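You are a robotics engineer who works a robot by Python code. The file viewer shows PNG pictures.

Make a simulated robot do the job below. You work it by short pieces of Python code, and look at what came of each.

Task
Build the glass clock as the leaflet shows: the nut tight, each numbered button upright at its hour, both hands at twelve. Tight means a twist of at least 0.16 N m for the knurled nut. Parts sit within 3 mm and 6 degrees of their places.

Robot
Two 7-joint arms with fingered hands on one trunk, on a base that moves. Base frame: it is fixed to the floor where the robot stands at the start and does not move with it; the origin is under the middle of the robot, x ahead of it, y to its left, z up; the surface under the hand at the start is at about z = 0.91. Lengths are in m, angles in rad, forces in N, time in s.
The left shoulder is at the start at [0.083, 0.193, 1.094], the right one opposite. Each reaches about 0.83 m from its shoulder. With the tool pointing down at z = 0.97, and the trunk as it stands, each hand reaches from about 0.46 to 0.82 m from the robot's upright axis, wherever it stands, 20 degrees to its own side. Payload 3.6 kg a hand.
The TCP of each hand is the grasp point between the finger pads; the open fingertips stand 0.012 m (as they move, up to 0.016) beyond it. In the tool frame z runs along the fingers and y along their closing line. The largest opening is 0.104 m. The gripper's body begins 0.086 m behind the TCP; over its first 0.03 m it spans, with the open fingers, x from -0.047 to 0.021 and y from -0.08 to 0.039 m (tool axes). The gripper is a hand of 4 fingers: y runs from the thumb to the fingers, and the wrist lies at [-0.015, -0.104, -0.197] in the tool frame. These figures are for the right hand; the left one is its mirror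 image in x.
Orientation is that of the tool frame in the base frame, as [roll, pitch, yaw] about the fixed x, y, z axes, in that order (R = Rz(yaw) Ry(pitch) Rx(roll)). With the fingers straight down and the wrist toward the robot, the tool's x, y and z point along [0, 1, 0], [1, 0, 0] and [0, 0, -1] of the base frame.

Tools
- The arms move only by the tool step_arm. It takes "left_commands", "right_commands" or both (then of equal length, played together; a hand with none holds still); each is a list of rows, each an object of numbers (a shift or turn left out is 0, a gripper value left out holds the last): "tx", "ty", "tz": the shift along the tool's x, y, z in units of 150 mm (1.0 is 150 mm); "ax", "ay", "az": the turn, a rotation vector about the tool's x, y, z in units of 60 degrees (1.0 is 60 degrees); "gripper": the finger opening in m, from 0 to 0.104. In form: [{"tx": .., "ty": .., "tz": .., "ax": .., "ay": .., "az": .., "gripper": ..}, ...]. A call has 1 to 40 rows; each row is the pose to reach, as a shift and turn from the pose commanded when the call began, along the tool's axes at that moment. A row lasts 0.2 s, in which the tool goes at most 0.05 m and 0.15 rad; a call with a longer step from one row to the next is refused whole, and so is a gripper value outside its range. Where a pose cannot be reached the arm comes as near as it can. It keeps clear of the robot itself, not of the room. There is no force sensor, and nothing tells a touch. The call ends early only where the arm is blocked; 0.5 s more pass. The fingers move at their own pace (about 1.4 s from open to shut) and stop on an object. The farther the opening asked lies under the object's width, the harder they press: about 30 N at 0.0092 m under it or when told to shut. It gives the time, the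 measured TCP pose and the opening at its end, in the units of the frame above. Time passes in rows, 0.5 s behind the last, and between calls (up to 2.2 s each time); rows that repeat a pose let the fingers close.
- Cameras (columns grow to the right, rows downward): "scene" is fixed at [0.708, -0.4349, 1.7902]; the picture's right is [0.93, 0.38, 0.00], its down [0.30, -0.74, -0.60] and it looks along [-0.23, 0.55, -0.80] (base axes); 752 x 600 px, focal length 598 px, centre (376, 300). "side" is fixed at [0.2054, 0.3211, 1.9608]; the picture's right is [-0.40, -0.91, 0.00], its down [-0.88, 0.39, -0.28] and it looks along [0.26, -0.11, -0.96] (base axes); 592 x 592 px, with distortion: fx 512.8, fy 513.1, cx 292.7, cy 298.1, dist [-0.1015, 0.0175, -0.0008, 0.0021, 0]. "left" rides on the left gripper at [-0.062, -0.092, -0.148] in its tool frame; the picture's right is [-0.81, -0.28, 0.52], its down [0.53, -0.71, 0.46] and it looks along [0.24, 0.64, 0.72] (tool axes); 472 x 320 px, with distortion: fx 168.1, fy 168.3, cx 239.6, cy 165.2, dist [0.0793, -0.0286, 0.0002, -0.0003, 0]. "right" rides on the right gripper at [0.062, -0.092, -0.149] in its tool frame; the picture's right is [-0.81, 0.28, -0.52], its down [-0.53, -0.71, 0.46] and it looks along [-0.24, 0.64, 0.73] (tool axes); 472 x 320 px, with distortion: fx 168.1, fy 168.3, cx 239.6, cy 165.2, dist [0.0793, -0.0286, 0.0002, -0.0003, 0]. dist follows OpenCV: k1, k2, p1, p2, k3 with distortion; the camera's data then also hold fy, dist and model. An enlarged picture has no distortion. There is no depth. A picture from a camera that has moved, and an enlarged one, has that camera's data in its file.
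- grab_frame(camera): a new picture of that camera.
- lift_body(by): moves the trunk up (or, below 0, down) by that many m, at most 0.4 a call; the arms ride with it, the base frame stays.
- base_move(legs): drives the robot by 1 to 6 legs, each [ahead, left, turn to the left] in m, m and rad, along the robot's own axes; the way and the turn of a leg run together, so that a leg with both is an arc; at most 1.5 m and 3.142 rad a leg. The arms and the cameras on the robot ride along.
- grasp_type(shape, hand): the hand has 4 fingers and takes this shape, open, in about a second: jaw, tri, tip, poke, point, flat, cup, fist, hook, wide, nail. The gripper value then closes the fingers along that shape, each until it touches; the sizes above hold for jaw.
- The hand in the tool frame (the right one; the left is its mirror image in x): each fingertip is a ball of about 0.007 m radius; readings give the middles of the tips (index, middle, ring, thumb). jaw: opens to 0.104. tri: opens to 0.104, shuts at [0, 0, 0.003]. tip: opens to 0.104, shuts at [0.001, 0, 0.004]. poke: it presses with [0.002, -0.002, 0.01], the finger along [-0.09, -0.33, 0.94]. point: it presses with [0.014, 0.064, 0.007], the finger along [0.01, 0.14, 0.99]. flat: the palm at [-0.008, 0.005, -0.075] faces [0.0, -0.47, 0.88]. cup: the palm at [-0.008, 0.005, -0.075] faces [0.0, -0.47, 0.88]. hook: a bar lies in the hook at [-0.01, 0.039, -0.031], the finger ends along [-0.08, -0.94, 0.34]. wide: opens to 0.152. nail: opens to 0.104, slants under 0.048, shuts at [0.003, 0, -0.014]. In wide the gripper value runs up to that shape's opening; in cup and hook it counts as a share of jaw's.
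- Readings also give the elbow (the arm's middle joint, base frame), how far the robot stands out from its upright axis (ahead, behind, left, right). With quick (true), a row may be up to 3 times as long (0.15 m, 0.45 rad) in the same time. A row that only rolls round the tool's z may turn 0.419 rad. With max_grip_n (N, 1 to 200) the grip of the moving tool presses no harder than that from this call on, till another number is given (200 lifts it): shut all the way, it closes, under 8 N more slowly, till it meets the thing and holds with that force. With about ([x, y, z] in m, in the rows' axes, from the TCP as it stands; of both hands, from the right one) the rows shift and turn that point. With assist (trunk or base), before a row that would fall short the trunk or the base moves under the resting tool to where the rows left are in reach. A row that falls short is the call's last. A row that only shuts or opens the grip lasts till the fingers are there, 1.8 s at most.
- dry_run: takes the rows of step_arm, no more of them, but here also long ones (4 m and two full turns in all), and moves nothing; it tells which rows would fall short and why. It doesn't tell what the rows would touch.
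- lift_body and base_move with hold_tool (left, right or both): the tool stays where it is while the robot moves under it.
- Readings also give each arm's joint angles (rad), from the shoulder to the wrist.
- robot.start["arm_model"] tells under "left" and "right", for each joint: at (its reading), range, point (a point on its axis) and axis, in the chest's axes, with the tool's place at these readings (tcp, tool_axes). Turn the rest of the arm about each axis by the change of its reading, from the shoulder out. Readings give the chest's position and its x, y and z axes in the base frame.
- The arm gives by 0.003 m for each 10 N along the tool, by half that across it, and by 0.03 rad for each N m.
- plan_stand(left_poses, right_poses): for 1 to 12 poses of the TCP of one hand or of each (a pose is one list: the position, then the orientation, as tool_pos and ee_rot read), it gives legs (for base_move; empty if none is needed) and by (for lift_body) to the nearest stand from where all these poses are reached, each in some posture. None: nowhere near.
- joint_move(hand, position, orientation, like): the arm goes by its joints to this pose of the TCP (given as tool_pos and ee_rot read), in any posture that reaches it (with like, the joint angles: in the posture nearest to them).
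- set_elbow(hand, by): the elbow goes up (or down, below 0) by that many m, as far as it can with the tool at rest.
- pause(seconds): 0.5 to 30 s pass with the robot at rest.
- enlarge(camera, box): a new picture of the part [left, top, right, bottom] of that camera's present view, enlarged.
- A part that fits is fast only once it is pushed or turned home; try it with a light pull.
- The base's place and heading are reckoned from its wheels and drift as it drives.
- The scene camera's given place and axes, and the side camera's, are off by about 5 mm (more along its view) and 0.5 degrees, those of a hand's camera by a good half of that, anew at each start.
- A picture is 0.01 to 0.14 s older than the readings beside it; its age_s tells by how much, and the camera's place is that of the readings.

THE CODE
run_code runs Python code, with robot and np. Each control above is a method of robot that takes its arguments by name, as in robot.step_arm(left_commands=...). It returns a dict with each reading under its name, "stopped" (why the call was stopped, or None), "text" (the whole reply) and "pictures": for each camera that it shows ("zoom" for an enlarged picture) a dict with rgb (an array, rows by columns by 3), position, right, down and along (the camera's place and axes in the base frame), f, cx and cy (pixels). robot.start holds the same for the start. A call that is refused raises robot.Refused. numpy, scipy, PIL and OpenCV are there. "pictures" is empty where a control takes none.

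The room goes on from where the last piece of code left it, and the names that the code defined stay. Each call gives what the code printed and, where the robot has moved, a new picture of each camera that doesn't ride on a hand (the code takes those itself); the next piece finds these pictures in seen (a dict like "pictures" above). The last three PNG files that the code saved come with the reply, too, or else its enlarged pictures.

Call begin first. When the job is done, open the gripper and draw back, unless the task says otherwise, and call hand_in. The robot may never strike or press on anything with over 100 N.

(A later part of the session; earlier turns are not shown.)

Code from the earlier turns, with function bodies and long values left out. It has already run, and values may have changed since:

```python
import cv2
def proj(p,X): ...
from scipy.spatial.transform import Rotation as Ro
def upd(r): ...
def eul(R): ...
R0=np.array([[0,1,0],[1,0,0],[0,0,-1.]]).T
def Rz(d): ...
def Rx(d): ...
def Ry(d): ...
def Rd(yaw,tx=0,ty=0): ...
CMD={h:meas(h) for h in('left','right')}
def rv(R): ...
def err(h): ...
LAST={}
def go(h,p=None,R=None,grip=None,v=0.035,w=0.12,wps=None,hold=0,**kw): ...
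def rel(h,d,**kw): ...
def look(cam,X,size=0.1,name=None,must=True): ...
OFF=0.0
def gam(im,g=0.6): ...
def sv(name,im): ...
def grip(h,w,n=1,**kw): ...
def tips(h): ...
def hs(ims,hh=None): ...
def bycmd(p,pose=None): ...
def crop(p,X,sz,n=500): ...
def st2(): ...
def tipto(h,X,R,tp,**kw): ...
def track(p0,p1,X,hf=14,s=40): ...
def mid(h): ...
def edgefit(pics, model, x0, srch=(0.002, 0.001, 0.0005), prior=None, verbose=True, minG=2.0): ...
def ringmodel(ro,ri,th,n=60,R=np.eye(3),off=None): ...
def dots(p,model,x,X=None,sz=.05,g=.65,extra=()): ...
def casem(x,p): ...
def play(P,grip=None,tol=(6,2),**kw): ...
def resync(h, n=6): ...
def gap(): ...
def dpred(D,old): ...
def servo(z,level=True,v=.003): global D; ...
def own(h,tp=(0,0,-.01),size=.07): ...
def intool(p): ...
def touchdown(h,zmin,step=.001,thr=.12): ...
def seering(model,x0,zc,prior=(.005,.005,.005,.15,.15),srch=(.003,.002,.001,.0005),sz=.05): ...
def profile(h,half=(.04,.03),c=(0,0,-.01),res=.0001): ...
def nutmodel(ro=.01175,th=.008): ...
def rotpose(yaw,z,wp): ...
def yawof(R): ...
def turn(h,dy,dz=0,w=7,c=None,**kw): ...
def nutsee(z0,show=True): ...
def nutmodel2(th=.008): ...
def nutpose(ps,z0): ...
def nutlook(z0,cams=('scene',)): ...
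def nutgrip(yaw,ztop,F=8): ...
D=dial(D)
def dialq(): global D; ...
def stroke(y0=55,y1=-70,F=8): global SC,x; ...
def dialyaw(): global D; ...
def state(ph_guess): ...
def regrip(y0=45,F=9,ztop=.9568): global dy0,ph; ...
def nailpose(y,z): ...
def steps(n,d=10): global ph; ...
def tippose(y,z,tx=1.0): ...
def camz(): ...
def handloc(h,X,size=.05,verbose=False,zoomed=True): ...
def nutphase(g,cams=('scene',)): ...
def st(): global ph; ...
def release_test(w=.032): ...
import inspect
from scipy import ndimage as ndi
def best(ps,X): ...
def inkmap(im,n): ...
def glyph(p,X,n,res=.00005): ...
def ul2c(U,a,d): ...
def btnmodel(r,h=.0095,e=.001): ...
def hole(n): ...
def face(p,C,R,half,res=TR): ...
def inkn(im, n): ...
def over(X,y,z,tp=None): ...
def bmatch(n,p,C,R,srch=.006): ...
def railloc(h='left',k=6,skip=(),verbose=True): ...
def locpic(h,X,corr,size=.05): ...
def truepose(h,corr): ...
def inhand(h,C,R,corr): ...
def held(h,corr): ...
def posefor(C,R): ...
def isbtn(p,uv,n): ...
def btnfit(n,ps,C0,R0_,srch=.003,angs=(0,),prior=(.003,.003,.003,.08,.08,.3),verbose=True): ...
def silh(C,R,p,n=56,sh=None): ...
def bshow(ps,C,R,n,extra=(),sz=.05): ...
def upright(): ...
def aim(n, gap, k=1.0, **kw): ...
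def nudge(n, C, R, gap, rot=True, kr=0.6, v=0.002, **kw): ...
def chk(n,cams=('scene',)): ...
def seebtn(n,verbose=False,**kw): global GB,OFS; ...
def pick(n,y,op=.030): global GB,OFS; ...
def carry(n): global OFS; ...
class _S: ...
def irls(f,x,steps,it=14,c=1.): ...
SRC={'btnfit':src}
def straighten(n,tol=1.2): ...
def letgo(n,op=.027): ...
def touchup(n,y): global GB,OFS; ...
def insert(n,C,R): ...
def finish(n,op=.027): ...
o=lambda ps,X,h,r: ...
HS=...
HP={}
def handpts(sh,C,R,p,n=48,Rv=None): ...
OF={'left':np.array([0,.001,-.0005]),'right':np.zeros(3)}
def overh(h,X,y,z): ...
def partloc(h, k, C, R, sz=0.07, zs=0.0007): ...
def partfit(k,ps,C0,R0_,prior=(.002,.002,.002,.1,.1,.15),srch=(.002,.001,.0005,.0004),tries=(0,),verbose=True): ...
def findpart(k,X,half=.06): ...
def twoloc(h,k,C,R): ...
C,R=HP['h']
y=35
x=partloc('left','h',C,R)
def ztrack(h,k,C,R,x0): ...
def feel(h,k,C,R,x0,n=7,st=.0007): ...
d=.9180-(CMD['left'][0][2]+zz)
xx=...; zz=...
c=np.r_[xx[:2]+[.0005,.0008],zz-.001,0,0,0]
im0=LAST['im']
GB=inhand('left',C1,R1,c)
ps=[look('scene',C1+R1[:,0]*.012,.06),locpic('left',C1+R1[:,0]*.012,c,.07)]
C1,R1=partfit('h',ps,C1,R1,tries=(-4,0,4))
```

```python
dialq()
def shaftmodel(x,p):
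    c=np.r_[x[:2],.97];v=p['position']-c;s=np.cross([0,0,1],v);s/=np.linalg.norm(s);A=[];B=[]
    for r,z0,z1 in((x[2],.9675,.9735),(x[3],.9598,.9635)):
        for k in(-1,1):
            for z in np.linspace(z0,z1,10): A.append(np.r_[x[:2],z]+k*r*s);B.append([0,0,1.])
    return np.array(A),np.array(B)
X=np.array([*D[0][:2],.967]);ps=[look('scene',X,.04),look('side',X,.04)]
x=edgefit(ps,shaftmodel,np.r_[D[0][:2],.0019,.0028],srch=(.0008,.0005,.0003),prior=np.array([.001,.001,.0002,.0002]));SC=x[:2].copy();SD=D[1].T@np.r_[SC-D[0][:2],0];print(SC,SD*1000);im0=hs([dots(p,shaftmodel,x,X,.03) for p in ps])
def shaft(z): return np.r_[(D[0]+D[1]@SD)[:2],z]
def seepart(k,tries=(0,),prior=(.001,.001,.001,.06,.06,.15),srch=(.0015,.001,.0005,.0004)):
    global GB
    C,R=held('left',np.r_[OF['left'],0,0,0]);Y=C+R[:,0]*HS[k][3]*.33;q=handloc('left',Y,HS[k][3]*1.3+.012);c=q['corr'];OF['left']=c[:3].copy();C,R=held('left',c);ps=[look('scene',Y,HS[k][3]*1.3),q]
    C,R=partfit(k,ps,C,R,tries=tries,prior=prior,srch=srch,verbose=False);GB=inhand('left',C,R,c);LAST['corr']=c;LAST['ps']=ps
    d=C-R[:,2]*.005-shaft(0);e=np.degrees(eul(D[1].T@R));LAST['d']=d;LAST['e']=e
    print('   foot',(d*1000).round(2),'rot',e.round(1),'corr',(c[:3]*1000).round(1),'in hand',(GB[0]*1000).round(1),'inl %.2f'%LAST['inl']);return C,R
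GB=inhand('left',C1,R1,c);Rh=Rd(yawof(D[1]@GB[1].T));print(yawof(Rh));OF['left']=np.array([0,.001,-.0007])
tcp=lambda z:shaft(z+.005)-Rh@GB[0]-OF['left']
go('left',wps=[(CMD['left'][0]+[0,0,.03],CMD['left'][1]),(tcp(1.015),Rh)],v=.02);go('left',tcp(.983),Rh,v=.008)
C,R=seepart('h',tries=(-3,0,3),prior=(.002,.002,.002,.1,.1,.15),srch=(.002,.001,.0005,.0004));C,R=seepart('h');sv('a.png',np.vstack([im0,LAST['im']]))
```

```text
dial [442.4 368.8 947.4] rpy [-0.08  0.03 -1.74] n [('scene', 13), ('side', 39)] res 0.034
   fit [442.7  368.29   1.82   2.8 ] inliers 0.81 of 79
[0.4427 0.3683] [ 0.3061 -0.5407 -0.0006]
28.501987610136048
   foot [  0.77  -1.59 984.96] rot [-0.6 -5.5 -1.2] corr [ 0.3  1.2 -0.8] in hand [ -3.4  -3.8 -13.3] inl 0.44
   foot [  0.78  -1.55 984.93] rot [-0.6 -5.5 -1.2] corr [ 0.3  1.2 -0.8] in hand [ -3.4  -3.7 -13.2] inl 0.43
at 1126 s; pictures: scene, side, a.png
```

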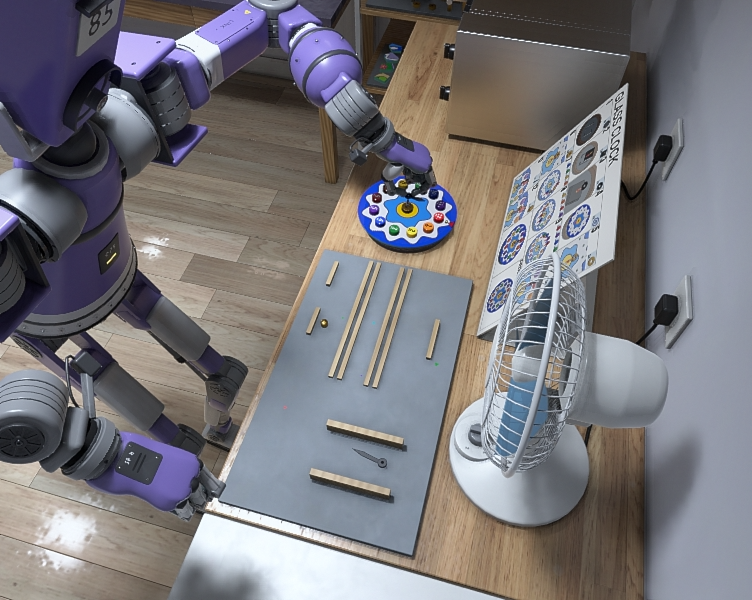

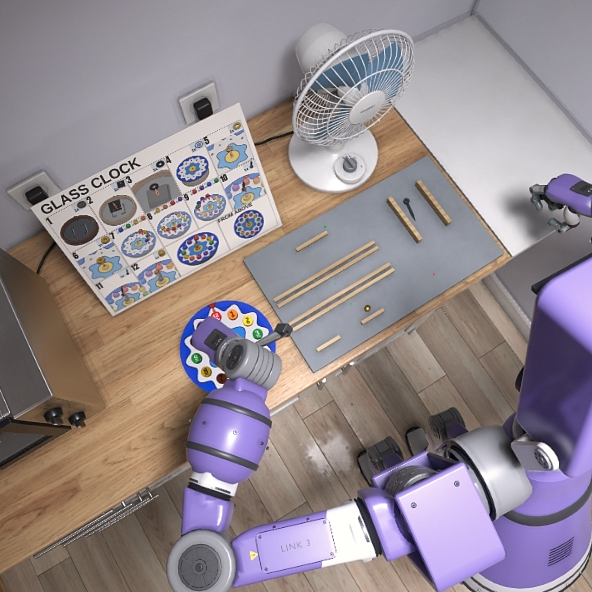

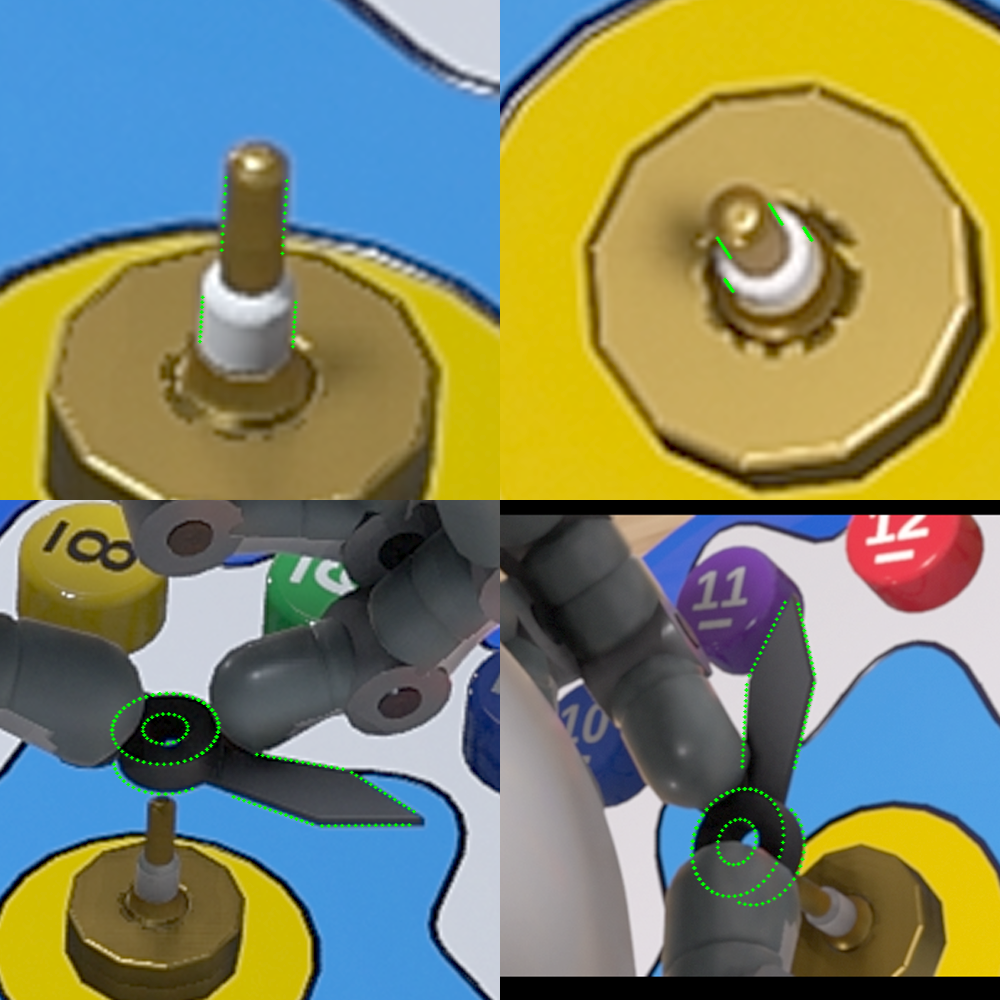

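```python
def big(k,C,R,ps,sz=.05,n=800,g=.5):
    out=[]
    for p in ps:
        q=crop(p,C+R[:,0]*HS[k][3]*.36-[0,0,.003],sz,n);im=gam(q['rgb'],g)
        for u,v in proj(q,handpts(HS[k],C,R,p)[0]): cv2.circle(im,(int(u*16),int(v*16)),18,(0,255,0),-1,cv2.LINE_AA,4)
        out.append(im)
    return hs(out)
im0=big('h',C,R,LAST['ps'])
turn('left',-25,w=6,c=shaft(0)-OF['left']);C,R=seepart('h',prior=(.002,.002,.002,.1,.1,.15));C,R=seepart('h');print(np.degrees(eul(Rz(25)@R)));sv('a.png',np.vstack([im0,big('h',C,R,LAST['ps'])]))
```

```text
foot [ -0.33  -1.19 984.43] rot [  0.4  -6.6 -26.9] corr [-0.3  1.3 -0.6] in hand [ -2.9  -3.6 -12.5] inl 0.60
   foot [ -0.37  -1.23 984.48] rot [  0.3  -6.4 -26.8] corr [-0.3  1.3 -0.6] in hand [ -2.9  -3.6 -12.6] inl 0.61
[ 0.1745 -6.4084 -3.532 ]
at 1128 s; pictures: scene, side, a.png
```

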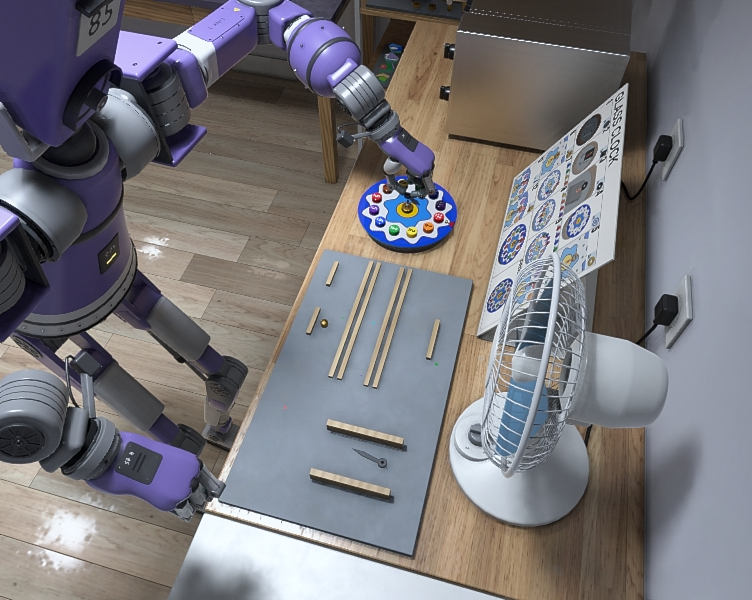

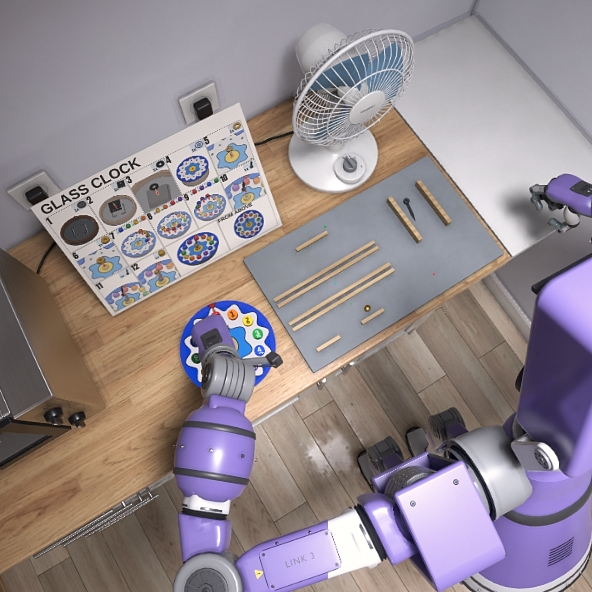

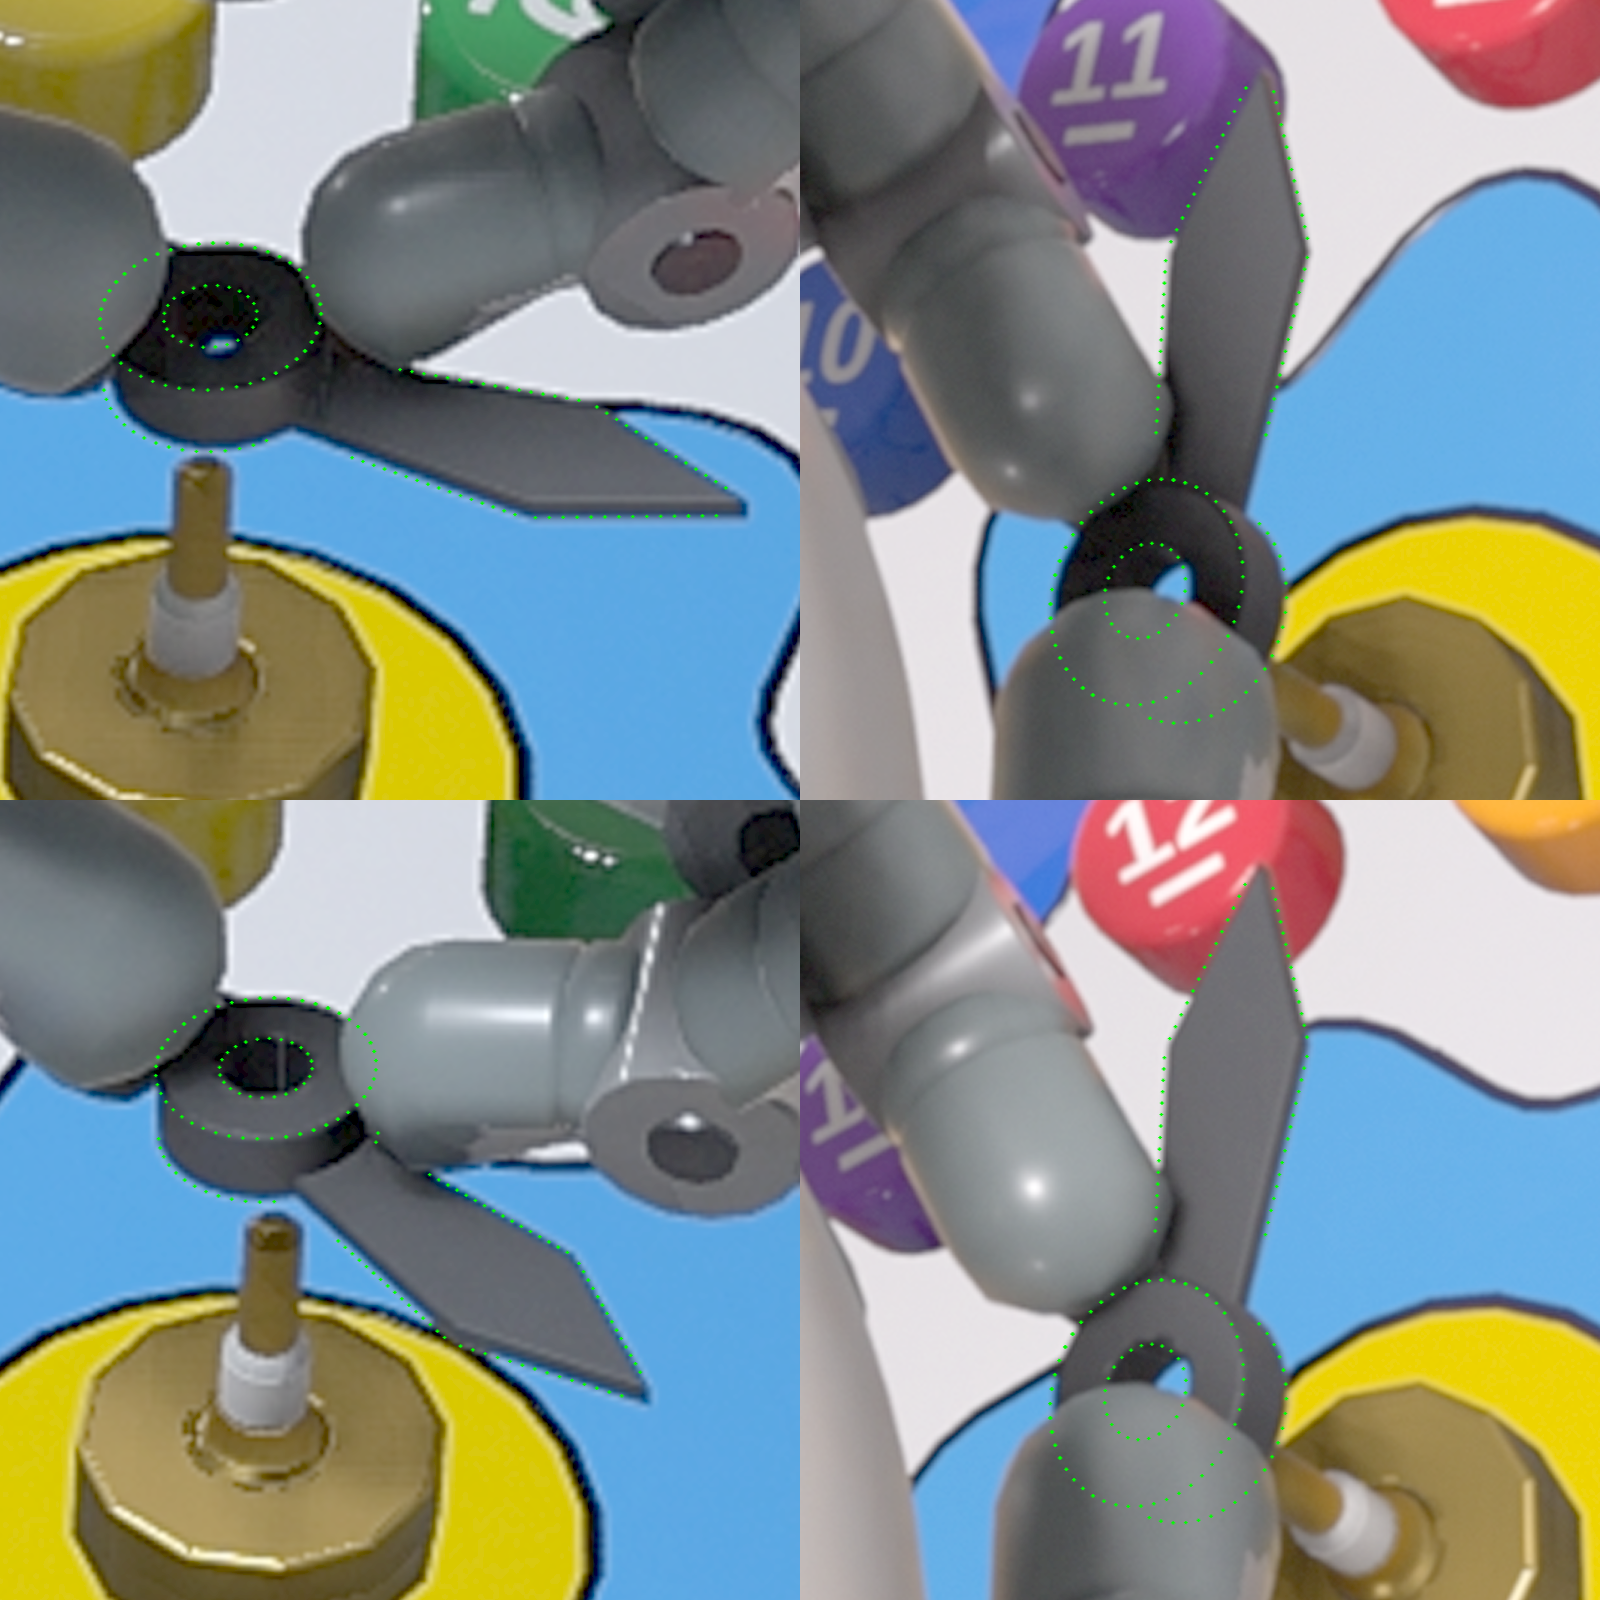

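```python
def pnudge(C,R,z,kr=1.,kl=1.,v=.002,w=.05,hh=.005,**kw):
    p,Rh=CMD['left'];dR=Ro.from_rotvec(rv(D[1]@R.T)*kr).as_matrix();B=C-R[:,2]*hh;T=shaft(z);T[:2]=B[:2]+kl*(T[:2]-B[:2])
    return go('left',T+dR@(p-B),dR@Rh,v=v,w=w,**kw)
pnudge(C,R,.982,w=.08);dialyaw();C,R=seepart('h')
pnudge(C,R,.979,kr=.6);C,R=seepart('h')
pnudge(C,R,.977,kr=0,kl=.7);C,R=seepart('h');sv('a.png',big('h',C,R,LAST['ps']))
```

```text
foot [  0.55  -0.77 982.09] rot [-5.3  8.8  3.4] corr [-0.5  1.1 -0.8] in hand [ -3.8  -3.1 -13. ] inl 0.62
   foot [  0.16   0.36 979.91] rot [-1.5  2.4  0.8] corr [-0.4  1.5 -0.1] in hand [ -3.8  -3.  -13.3] inl 0.47
   foot [  0.62   1.17 976.93] rot [-0.7  0.8 -1.1] corr [-0.3  1.8 -0.2] in hand [ -3.3  -2.4 -13.2] inl 0.49
at 1131 s; pictures: scene, side, a.png
```

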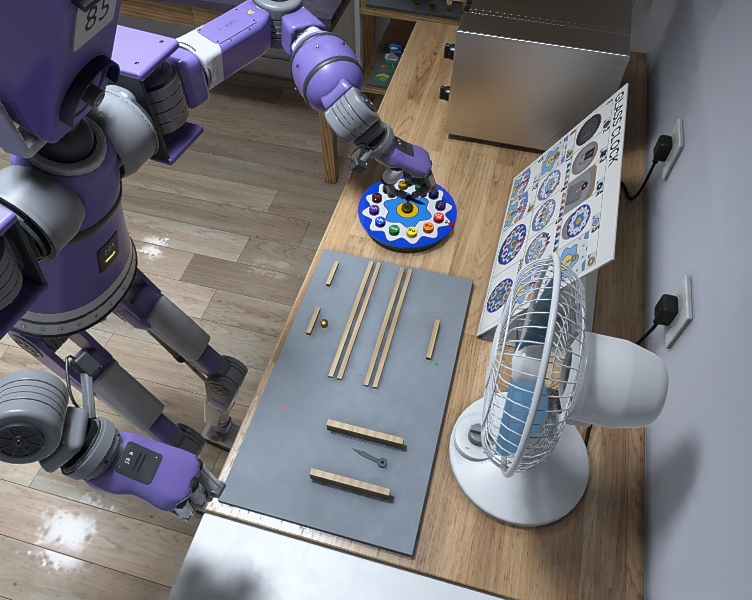

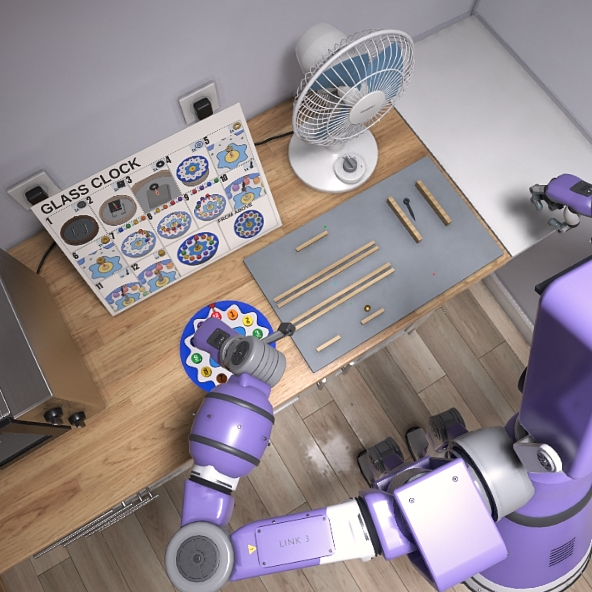

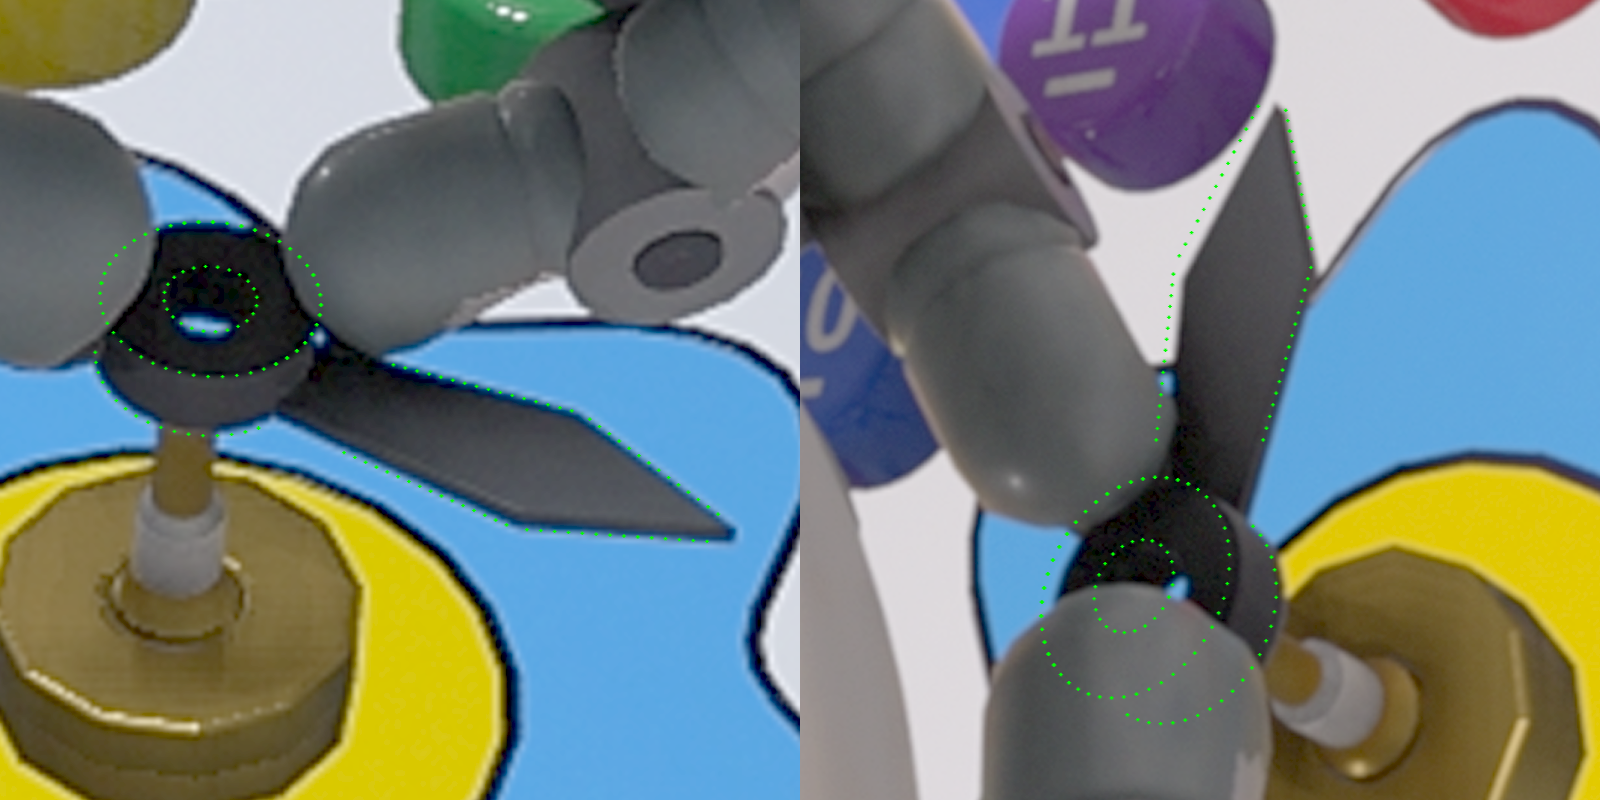

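```python
def partfit(k,ps,C0,R0_,prior=(.002,.002,.002,.1,.1,.15),srch=(.002,.001,.0005,.0004),tries=(0,),verbose=True):
    bst=None;sh=HS[k]-np.array([1,-1,2,4,0,1,1,0])*SHR
    for a in tries:
        Ra=(R0_@Rz(a) if np.isscalar(a) else a@R0_);md=lambda x,p,Ra=Ra:handpts(sh,x[:3],Ro.from_rotvec(x[3:]).as_matrix()@Ra,p,Rv=Ra)
        x=edgefit(ps,md,np.r_[C0,0,0,0],srch=srch,prior=np.array(prior),verbose=False)
        if verbose>1: print('     ',(x[:3]*1000).round(2),np.degrees(eul(Ro.from_rotvec(x[3:]).as_matrix()@Ra)).round(1),round(LAST['inl'],2))
        if bst is None or LAST['inl']>bst[0]: bst=(LAST['inl'],x,md,Ra)
    i,x,md,Ra=bst;C,R=x[:3],Ro.from_rotvec(x[3:]).as_matrix()@Ra;LAST['inl']=i
    if verbose: print('   part',(C*1000).round(2),np.degrees(eul(R)).round(1),'inl %.2f'%i)
    LAST['im']=hs([dots(p,md,x,C+R[:,0]*HS[k][3]*.33,HS[k][3]*1.5+.01) for p in ps]);return C,R
TT=[np.eye(3),Rx(-6),Rx(6),Ry(5),Ry(-5),Rx(-6)@Ry(-4),Rx(-6)@Ry(4)]
for SHR in(0,.00015):
    C2,R2=partfit('h',LAST['ps'],C,R,tries=TT,srch=(.001,.0007,.0005,.0004),verbose=2)
print(np.degrees(eul(CMD['left'][1]@R0.T)),tips('left')[[0,3]].round(4));sv('a.png',big('h',C2,R2,LAST['ps']))
```

```text
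[443.36 369.57 981.89] [-0.7  0.7 -3. ] 0.49
      [443.36 369.56 981.91] [-0.7  0.8 -3. ] 0.49
      [443.38 369.55 981.92] [-0.7  0.8 -3. ] 0.49
      [443.37 369.53 981.94] [-0.7  0.8 -2.9] 0.49
      [443.37 369.52 981.95] [-0.8  0.9 -2.9] 0.5
      [443.37 369.52 981.94] [-0.7  0.8 -2.9] 0.5
      [442.44 368.29 982.88] [-4.9  2.9 -0.6] 0.43
   part [443.37 369.52 981.95] [-0.8  0.9 -2.9] inl 0.50
      [443.75 368.21 983.17] [-0.1  3.4 -0.9] 0.58
      [443.3  369.52 981.24] [-5.   0.3 -2.7] 0.35
      [443.75 368.18 983.19] [-0.1  3.4 -0.8] 0.58
      [443.74 368.21 983.16] [-0.1  3.4 -0.9] 0.58
      [443.27 369.53 981.8 ] [-0.2  5.   0.8] 0.58
      [443.27 369.09 982.21] [-1.6 10.5  6.4] 0.46
      [442.64 368.07 982.86] [-2.1  3.5 -0.7] 0.45
   part [443.75 368.21 983.17] [-0.1  3.4 -0.9] inl 0.58
[ 3.3661 -0.5944 28.1901] [[-0.0039  0.0093 -0.0129]
 [-0.0029 -0.0129 -0.015 ]]
at 1131 s; pictures: a.png
```

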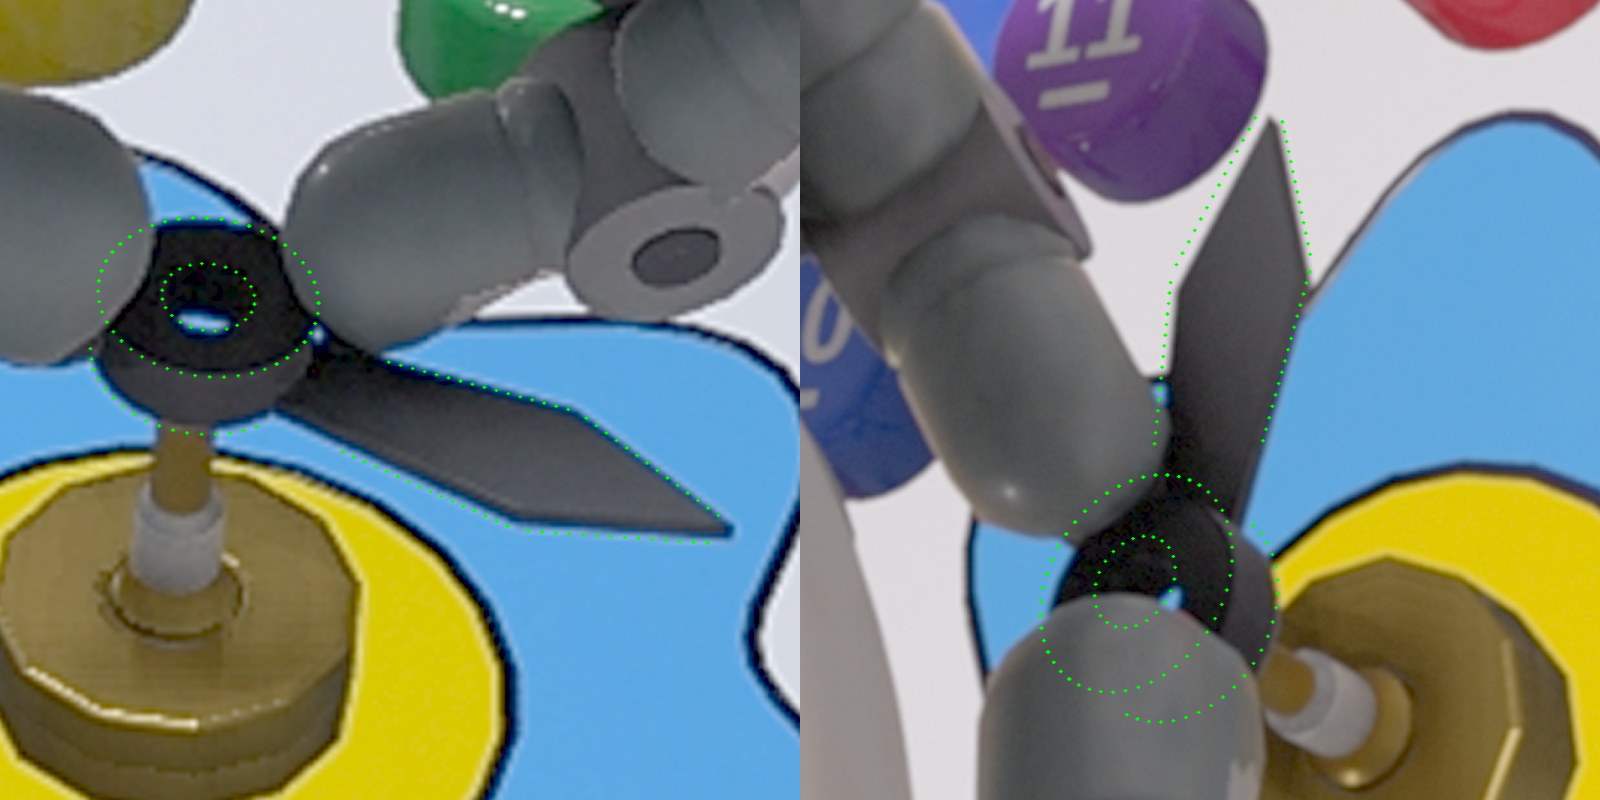

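```python
def handsil(sh,C,R,p,n=64,Rv=None):
    # outline points and their outward directions
    ro,ri,hh,L,S,W,W0,bt=sh;t=np.linspace(0,2*np.pi,n,endpoint=False);e=np.stack([np.cos(t),np.sin(t),0*t],1);T=np.stack([-np.sin(t),np.cos(t),0*t],1)
    v=(R if Rv is None else Rv).T@(p['position']-C);near=(e@v>0);ok=~(near&(np.abs(np.arctan2(e[:,1],e[:,0]))<.6))
    A=[(ro*e-near[:,None]*[0,0,hh])[ok],(ri*e-(~near)[:,None]*[0,0,hh])[::2]];B=[T[ok],T[::2]];N=[e[ok],-e[::2]]
    for s in(-1,1):
        for a,b,k in(((.0095,s*(W0+(W-W0)*(.0095-.0063)/(S-.0063))),(S,s*W),16),((S,s*W),(L,0),14)):
            a,b=np.array([*a,0]),np.array([*b,0]);u=np.linspace(.05,.85 if b[1]==0 else .95,k)[:,None];d=(b-a)/np.linalg.norm(b-a);nn=np.array([-d[1],d[0],0])*s
            A.append(a+(b-a)*u-[0,0,hh-(0 if nn@v>0 else bt)]);B.append(np.tile(d,(k,1)));N.append(np.tile(nn,(k,1)))
    return C+np.vstack(A)@R.T,np.vstack(B)@R.T,np.vstack(N)@R.T
def sample(im,uv): return np.stack([ndi.map_coordinates(im[...,i],[uv[...,1]+OFF,uv[...,0]+OFF],order=1,mode='nearest') for i in range(im.shape[2])],-1)
def silfit(model,ps,C0,R0_,prior=(.003,.003,.003,.2,.2,.2),srch=(.002,.0012,.0007,.0005),inside=None,show=None):
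    x=np.zeros(6+len(ps));pose=lambda x:(C0+x[:3],Ro.from_rotvec(x[3:6]).as_matrix()@R0_);Gs=[cv2.GaussianBlur(p['rgb'].astype(float),(0,0),.8) for p in ps]
    for sr in srch:
        OB=[];c,r=pose(x)
        for p,g in zip(ps,Gs):
            X,T,N=model(c,r,p);uv=proj(p,X);t=proj(p,X+T*1e-4)-uv;t/=np.linalg.norm(t,axis=1)[:,None]+1e-12;nn=np.stack([-t[:,1],t[:,0]],1);nn*=np.sign(((proj(p,X+N*1e-4)-uv)*nn).sum(1))[:,None]
            k=p['f']/((c-p['position'])@p['along']);s=np.arange(-sr*k-1,sr*k+1.01,.25);pr=sample(g,uv[:,None]+s[None,:,None]*nn[:,None]).max(2);d=pr[:,2:]-pr[:,:-2];j=d.argmax(1);e=uv+s[1:-1][j][:,None]*nn
            ci,ci2,co=sample(g,e-nn*.0005*k),sample(g,e-nn*.0011*k),sample(g,e+nn*.0005*k)
            if inside is None: okc=(ci.max(1)<120)&(ci2.max(1)<120)&(ci[:,1]<ci[:,[0,2]].mean(1)+2.5)&(co.max(1)>ci.max(1)+55)&((co.max(1)>165)|(np.ptp(co,axis=1)>45))
            else: okc=inside(ci,ci2,co)
            ok=okc&(j>0)&(j<d.shape[1]-1);OB.append((((X-c)@r)[ok],e[ok],nn[ok],k))
        def f(x):
            c,r=pose(x);return np.concatenate([(((proj(p,c+o[0]@r.T)-o[1])*o[2]).sum(1)/o[3]+x[6+i])/.0001 for i,(p,o) in enumerate(zip(ps,OB)) if len(o[0])]+[x[:6]/np.array(prior),(x[6:]+.0001)/.00005])
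        s=irls(f,x,[.00005]*3+[.004]*3+[.00002]*len(ps),it=30,c=max(1,sr/.0004));x=s.x
    r=np.abs(s.fun[:-len(x)]);LAST['inl']=(r<1.5).mean();LAST['n']=[len(o[0]) for o in OB];LAST['OB']=OB;LAST['bias']=x[6:];return pose(x)
def bigs(model,C,R,ps,Y,sz=.05,n=800,g=.55):
    out=[]
    for p,o in zip(ps,LAST['OB']):
        q=crop(p,Y,sz,n);im=gam(q['rgb'],g);k=q['f']/p['f']
        for u,v in (o[1]-[p['cx'],p['cy']])*k+[q['cx'],q['cy']]: cv2.circle(im,(int(u*16),int(v*16)),34,(255,0,0),-1,cv2.LINE_AA,4)
        for u,v in proj(q,model(C,R,p)[0]): cv2.circle(im,(int(u*16),int(v*16)),18,(0,255,0),-1,cv2.LINE_AA,4)
        out.append(im)
    return hs(out)
mh=lambda k:(lambda c,r,p:handsil(HS[k],c,r,p))
for a in TT[:5]:
    C2,R2=silfit(mh('h'),LAST['ps'],C,a@R);print(((C2-R2[:,2]*.005-shaft(0))*1000).round(2),np.degrees(eul(D[1].T@R2)).round(1),round(LAST['inl'],2),LAST['n'],LAST['bias']*1000)
sv('a.png',bigs(mh('h'),C2,R2,LAST['ps'],C2+R2[:,0]*.013))
```

```text
[  0.98  -0.84 979.12] [0.3 3.7 1.5] 0.82 [93, 40] [-0.1258 -0.3557]
[  0.98  -0.69 978.99] [0.5 3.3 1. ] 0.81 [93, 43] [-0.1261 -0.3711]
[  0.97  -0.71 979.  ] [0.5 3.3 1.1] 0.81 [92, 43] [-0.1239 -0.3691]
[  0.98  -0.77 979.06] [0.6 3.5 1.2] 0.83 [93, 41] [-0.1292 -0.3716]
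[  0.98  -0.8  979.08] [0.5 3.5 1.3] 0.82 [93, 42] [-0.1296 -0.3683]
at 1131 s; pictures: a.png
```

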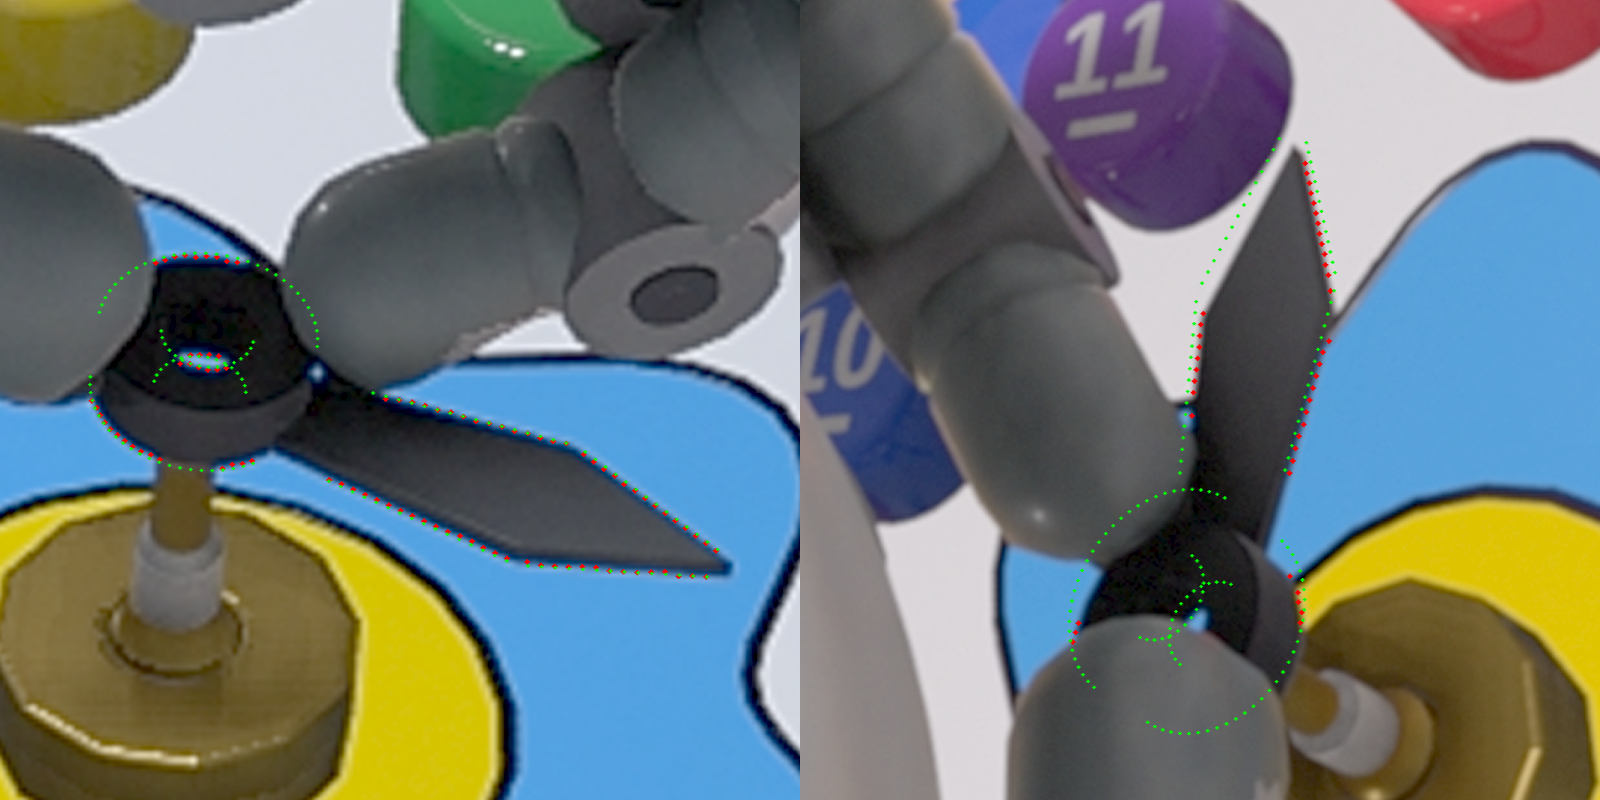

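```python
src=inspect.getsource(silfit).replace("(x[6:]+.0001)/.00005]","np.tile((x[6:]+.0001)/.00003,60)]").replace("r=np.abs(s.fun[:-len(x)])","r=np.abs(s.fun[:-6-60*len(ps)])");SRC['silfit']=src;exec(src)
res=[]
for a in (np.eye(3),Rx(-6),Ry(5)@Rz(4),Ry(10)@Rz(8),Rx(-6)@Ry(5)@Rz(4),Rx(-6)@Ry(10)@Rz(8),Rx(-12)@Ry(5)@Rz(4)):
    C2,R2=silfit(mh('h'),LAST['ps'],C,a@R);print(((C2-R2[:,2]*.005-shaft(0))*1000).round(2),np.degrees(eul(D[1].T@R2)).round(1),round(LAST['inl'],2),LAST['n'],LAST['bias']*1000);res.append((LAST['inl']*sum(LAST['n']),C2,R2,LAST['OB']))
_,C2,R2,LAST['OB']=max(res,key=lambda q:q[0]);sv('a.png',bigs(mh('h'),C2,R2,LAST['ps'],C2+R2[:,0]*.013))
print(np.degrees(LAST['corr'][3:]),LAST['ps'][1]['position'])
```

```text
[  0.78  -0.25 978.51] [0.1 3.6 1.4] 0.7 [91, 44] [-0.1011 -0.1003]
[  0.78  -0.18 978.45] [0.1 3.5 1.2] 0.71 [93, 43] [-0.101  -0.1003]
[  0.78  -0.16 978.43] [0.1 3.5 1.2] 0.7 [93, 44] [-0.1011 -0.1003]
[  0.79  -0.21 978.49] [0.2 3.6 1.3] 0.72 [92, 43] [-0.1012 -0.1002]
[  0.79  -0.25 978.52] [0.1 3.7 1.4] 0.71 [92, 44] [-0.1011 -0.1003]
[  0.78  -0.23 978.49] [-0.   3.6  1.3] 0.71 [93, 43] [-0.1011 -0.1003]
[  0.77  -0.18 978.45] [0.2 3.5 1.2] 0.71 [92, 43] [-0.101  -0.1003]
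[0.0407 0.2683 0.2097] [0.3912 0.2648 1.1174]
at 1131 s; pictures: a.png
```

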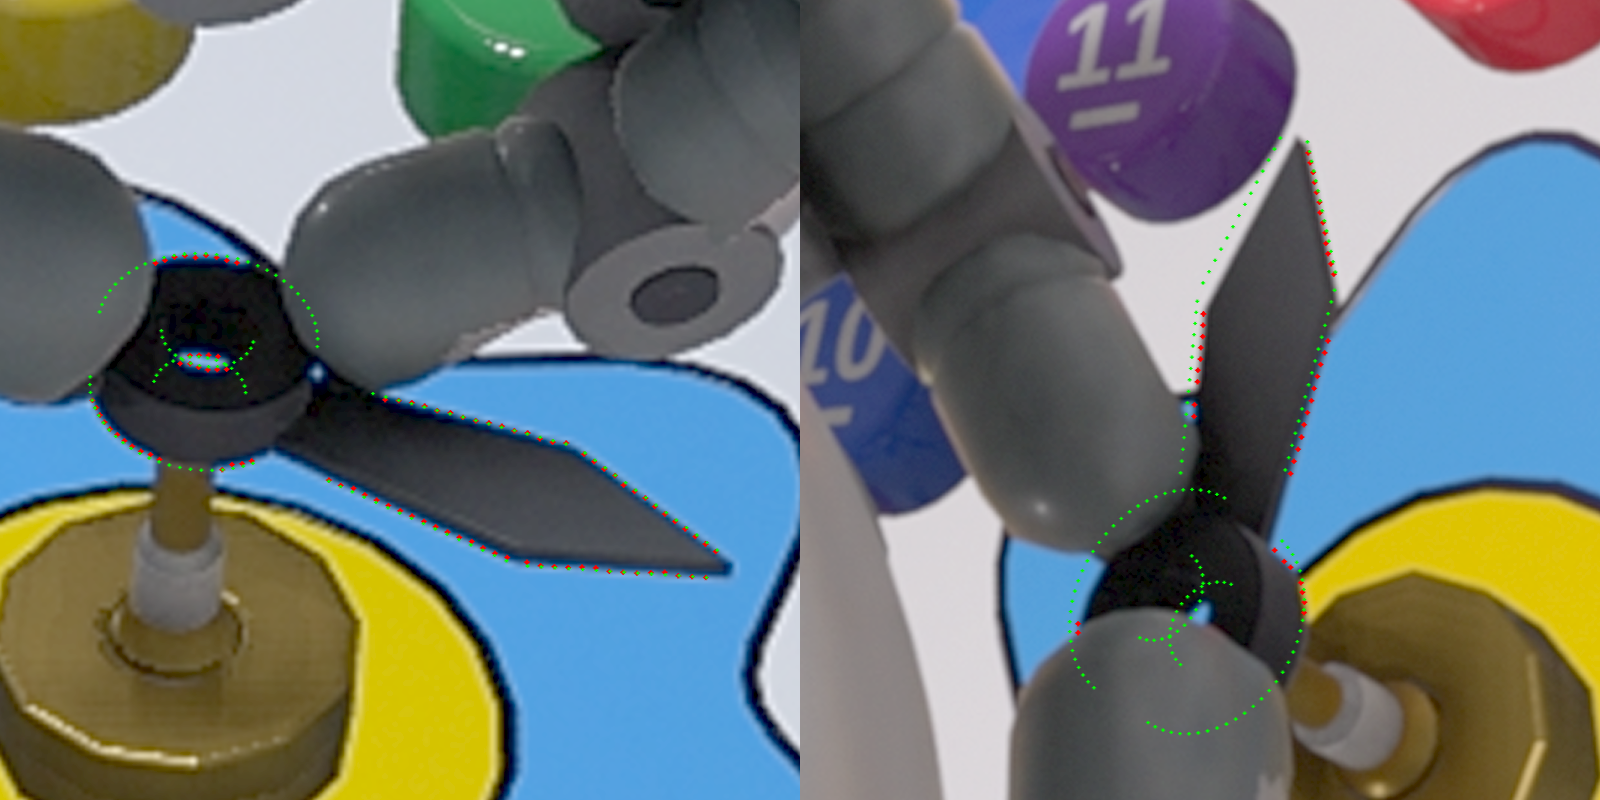

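```python
def seepart(k,tries=(np.eye(3),),prior=(.002,.002,.002,.15,.15,.2),srch=(.0015,.001,.0007,.0005)):
    global GB
    C,R=held('left',np.r_[OF['left'],0,0,0]);Y=C+R[:,0]*HS[k][3]*.36-[0,0,.003];sz=HS[k][3]+.016;q=handloc('left',Y,sz);c=q['corr'];OF['left']=c[:3].copy();C,R=held('left',c);ps=[look('scene',Y,sz),q];res=[]
    for a in tries:
        C2,R2=silfit(mh(k),ps,C,a@R,prior=prior,srch=srch);res.append((LAST['inl']*sum(LAST['n']),C2,R2,LAST['OB'],LAST['inl'],LAST['n']))
    _,C,R,LAST['OB'],LAST['inl'],LAST['n']=max(res,key=lambda q:q[0]);GB=inhand('left',C,R,c);LAST['corr']=c;LAST['ps']=ps
    d=C-R[:,2]*.005-shaft(0);e=np.degrees(eul(D[1].T@R));LAST['d']=d;LAST['e']=e;LAST['im']=bigs(mh(k),C,R,ps,Y,sz,700)
    print('   foot',(d*1000).round(2),'rot',e.round(1),'corr',(c[:3]*1000).round(1),'in hand',(GB[0]*1000).round(1),'inl %.2f'%LAST['inl'],LAST['n']);return C,R
GB=inhand('left',C2,R2,LAST['corr']);C,R=seepart('h',tries=TT);im0=LAST['im'];upd(robot.pause(seconds=1));C,R=seepart('h',tries=TT);sv('a.png',np.vstack([im0,LAST['im']]));print(tips('left')[[0,3]].round(4))
```

```text
foot [  0.81  -0.2  978.51] rot [0.6 3.6 1.3] corr [-0.3  1.8 -0.1] in hand [ -4.7  -2.7 -14.9] inl 0.76 [92, 44]
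   foot [ -0.21   0.77 976.59] rot [ 2.7 -1.6 -0.8] corr [-0.2  1.7  0.1] in hand [ -3.3  -3.8 -12.7] inl 0.84 [99, 70]
[[-0.0032  0.0089 -0.0129]
 [-0.0018 -0.0135 -0.0144]]
at 1132 s; pictures: scene, side, a.png
```

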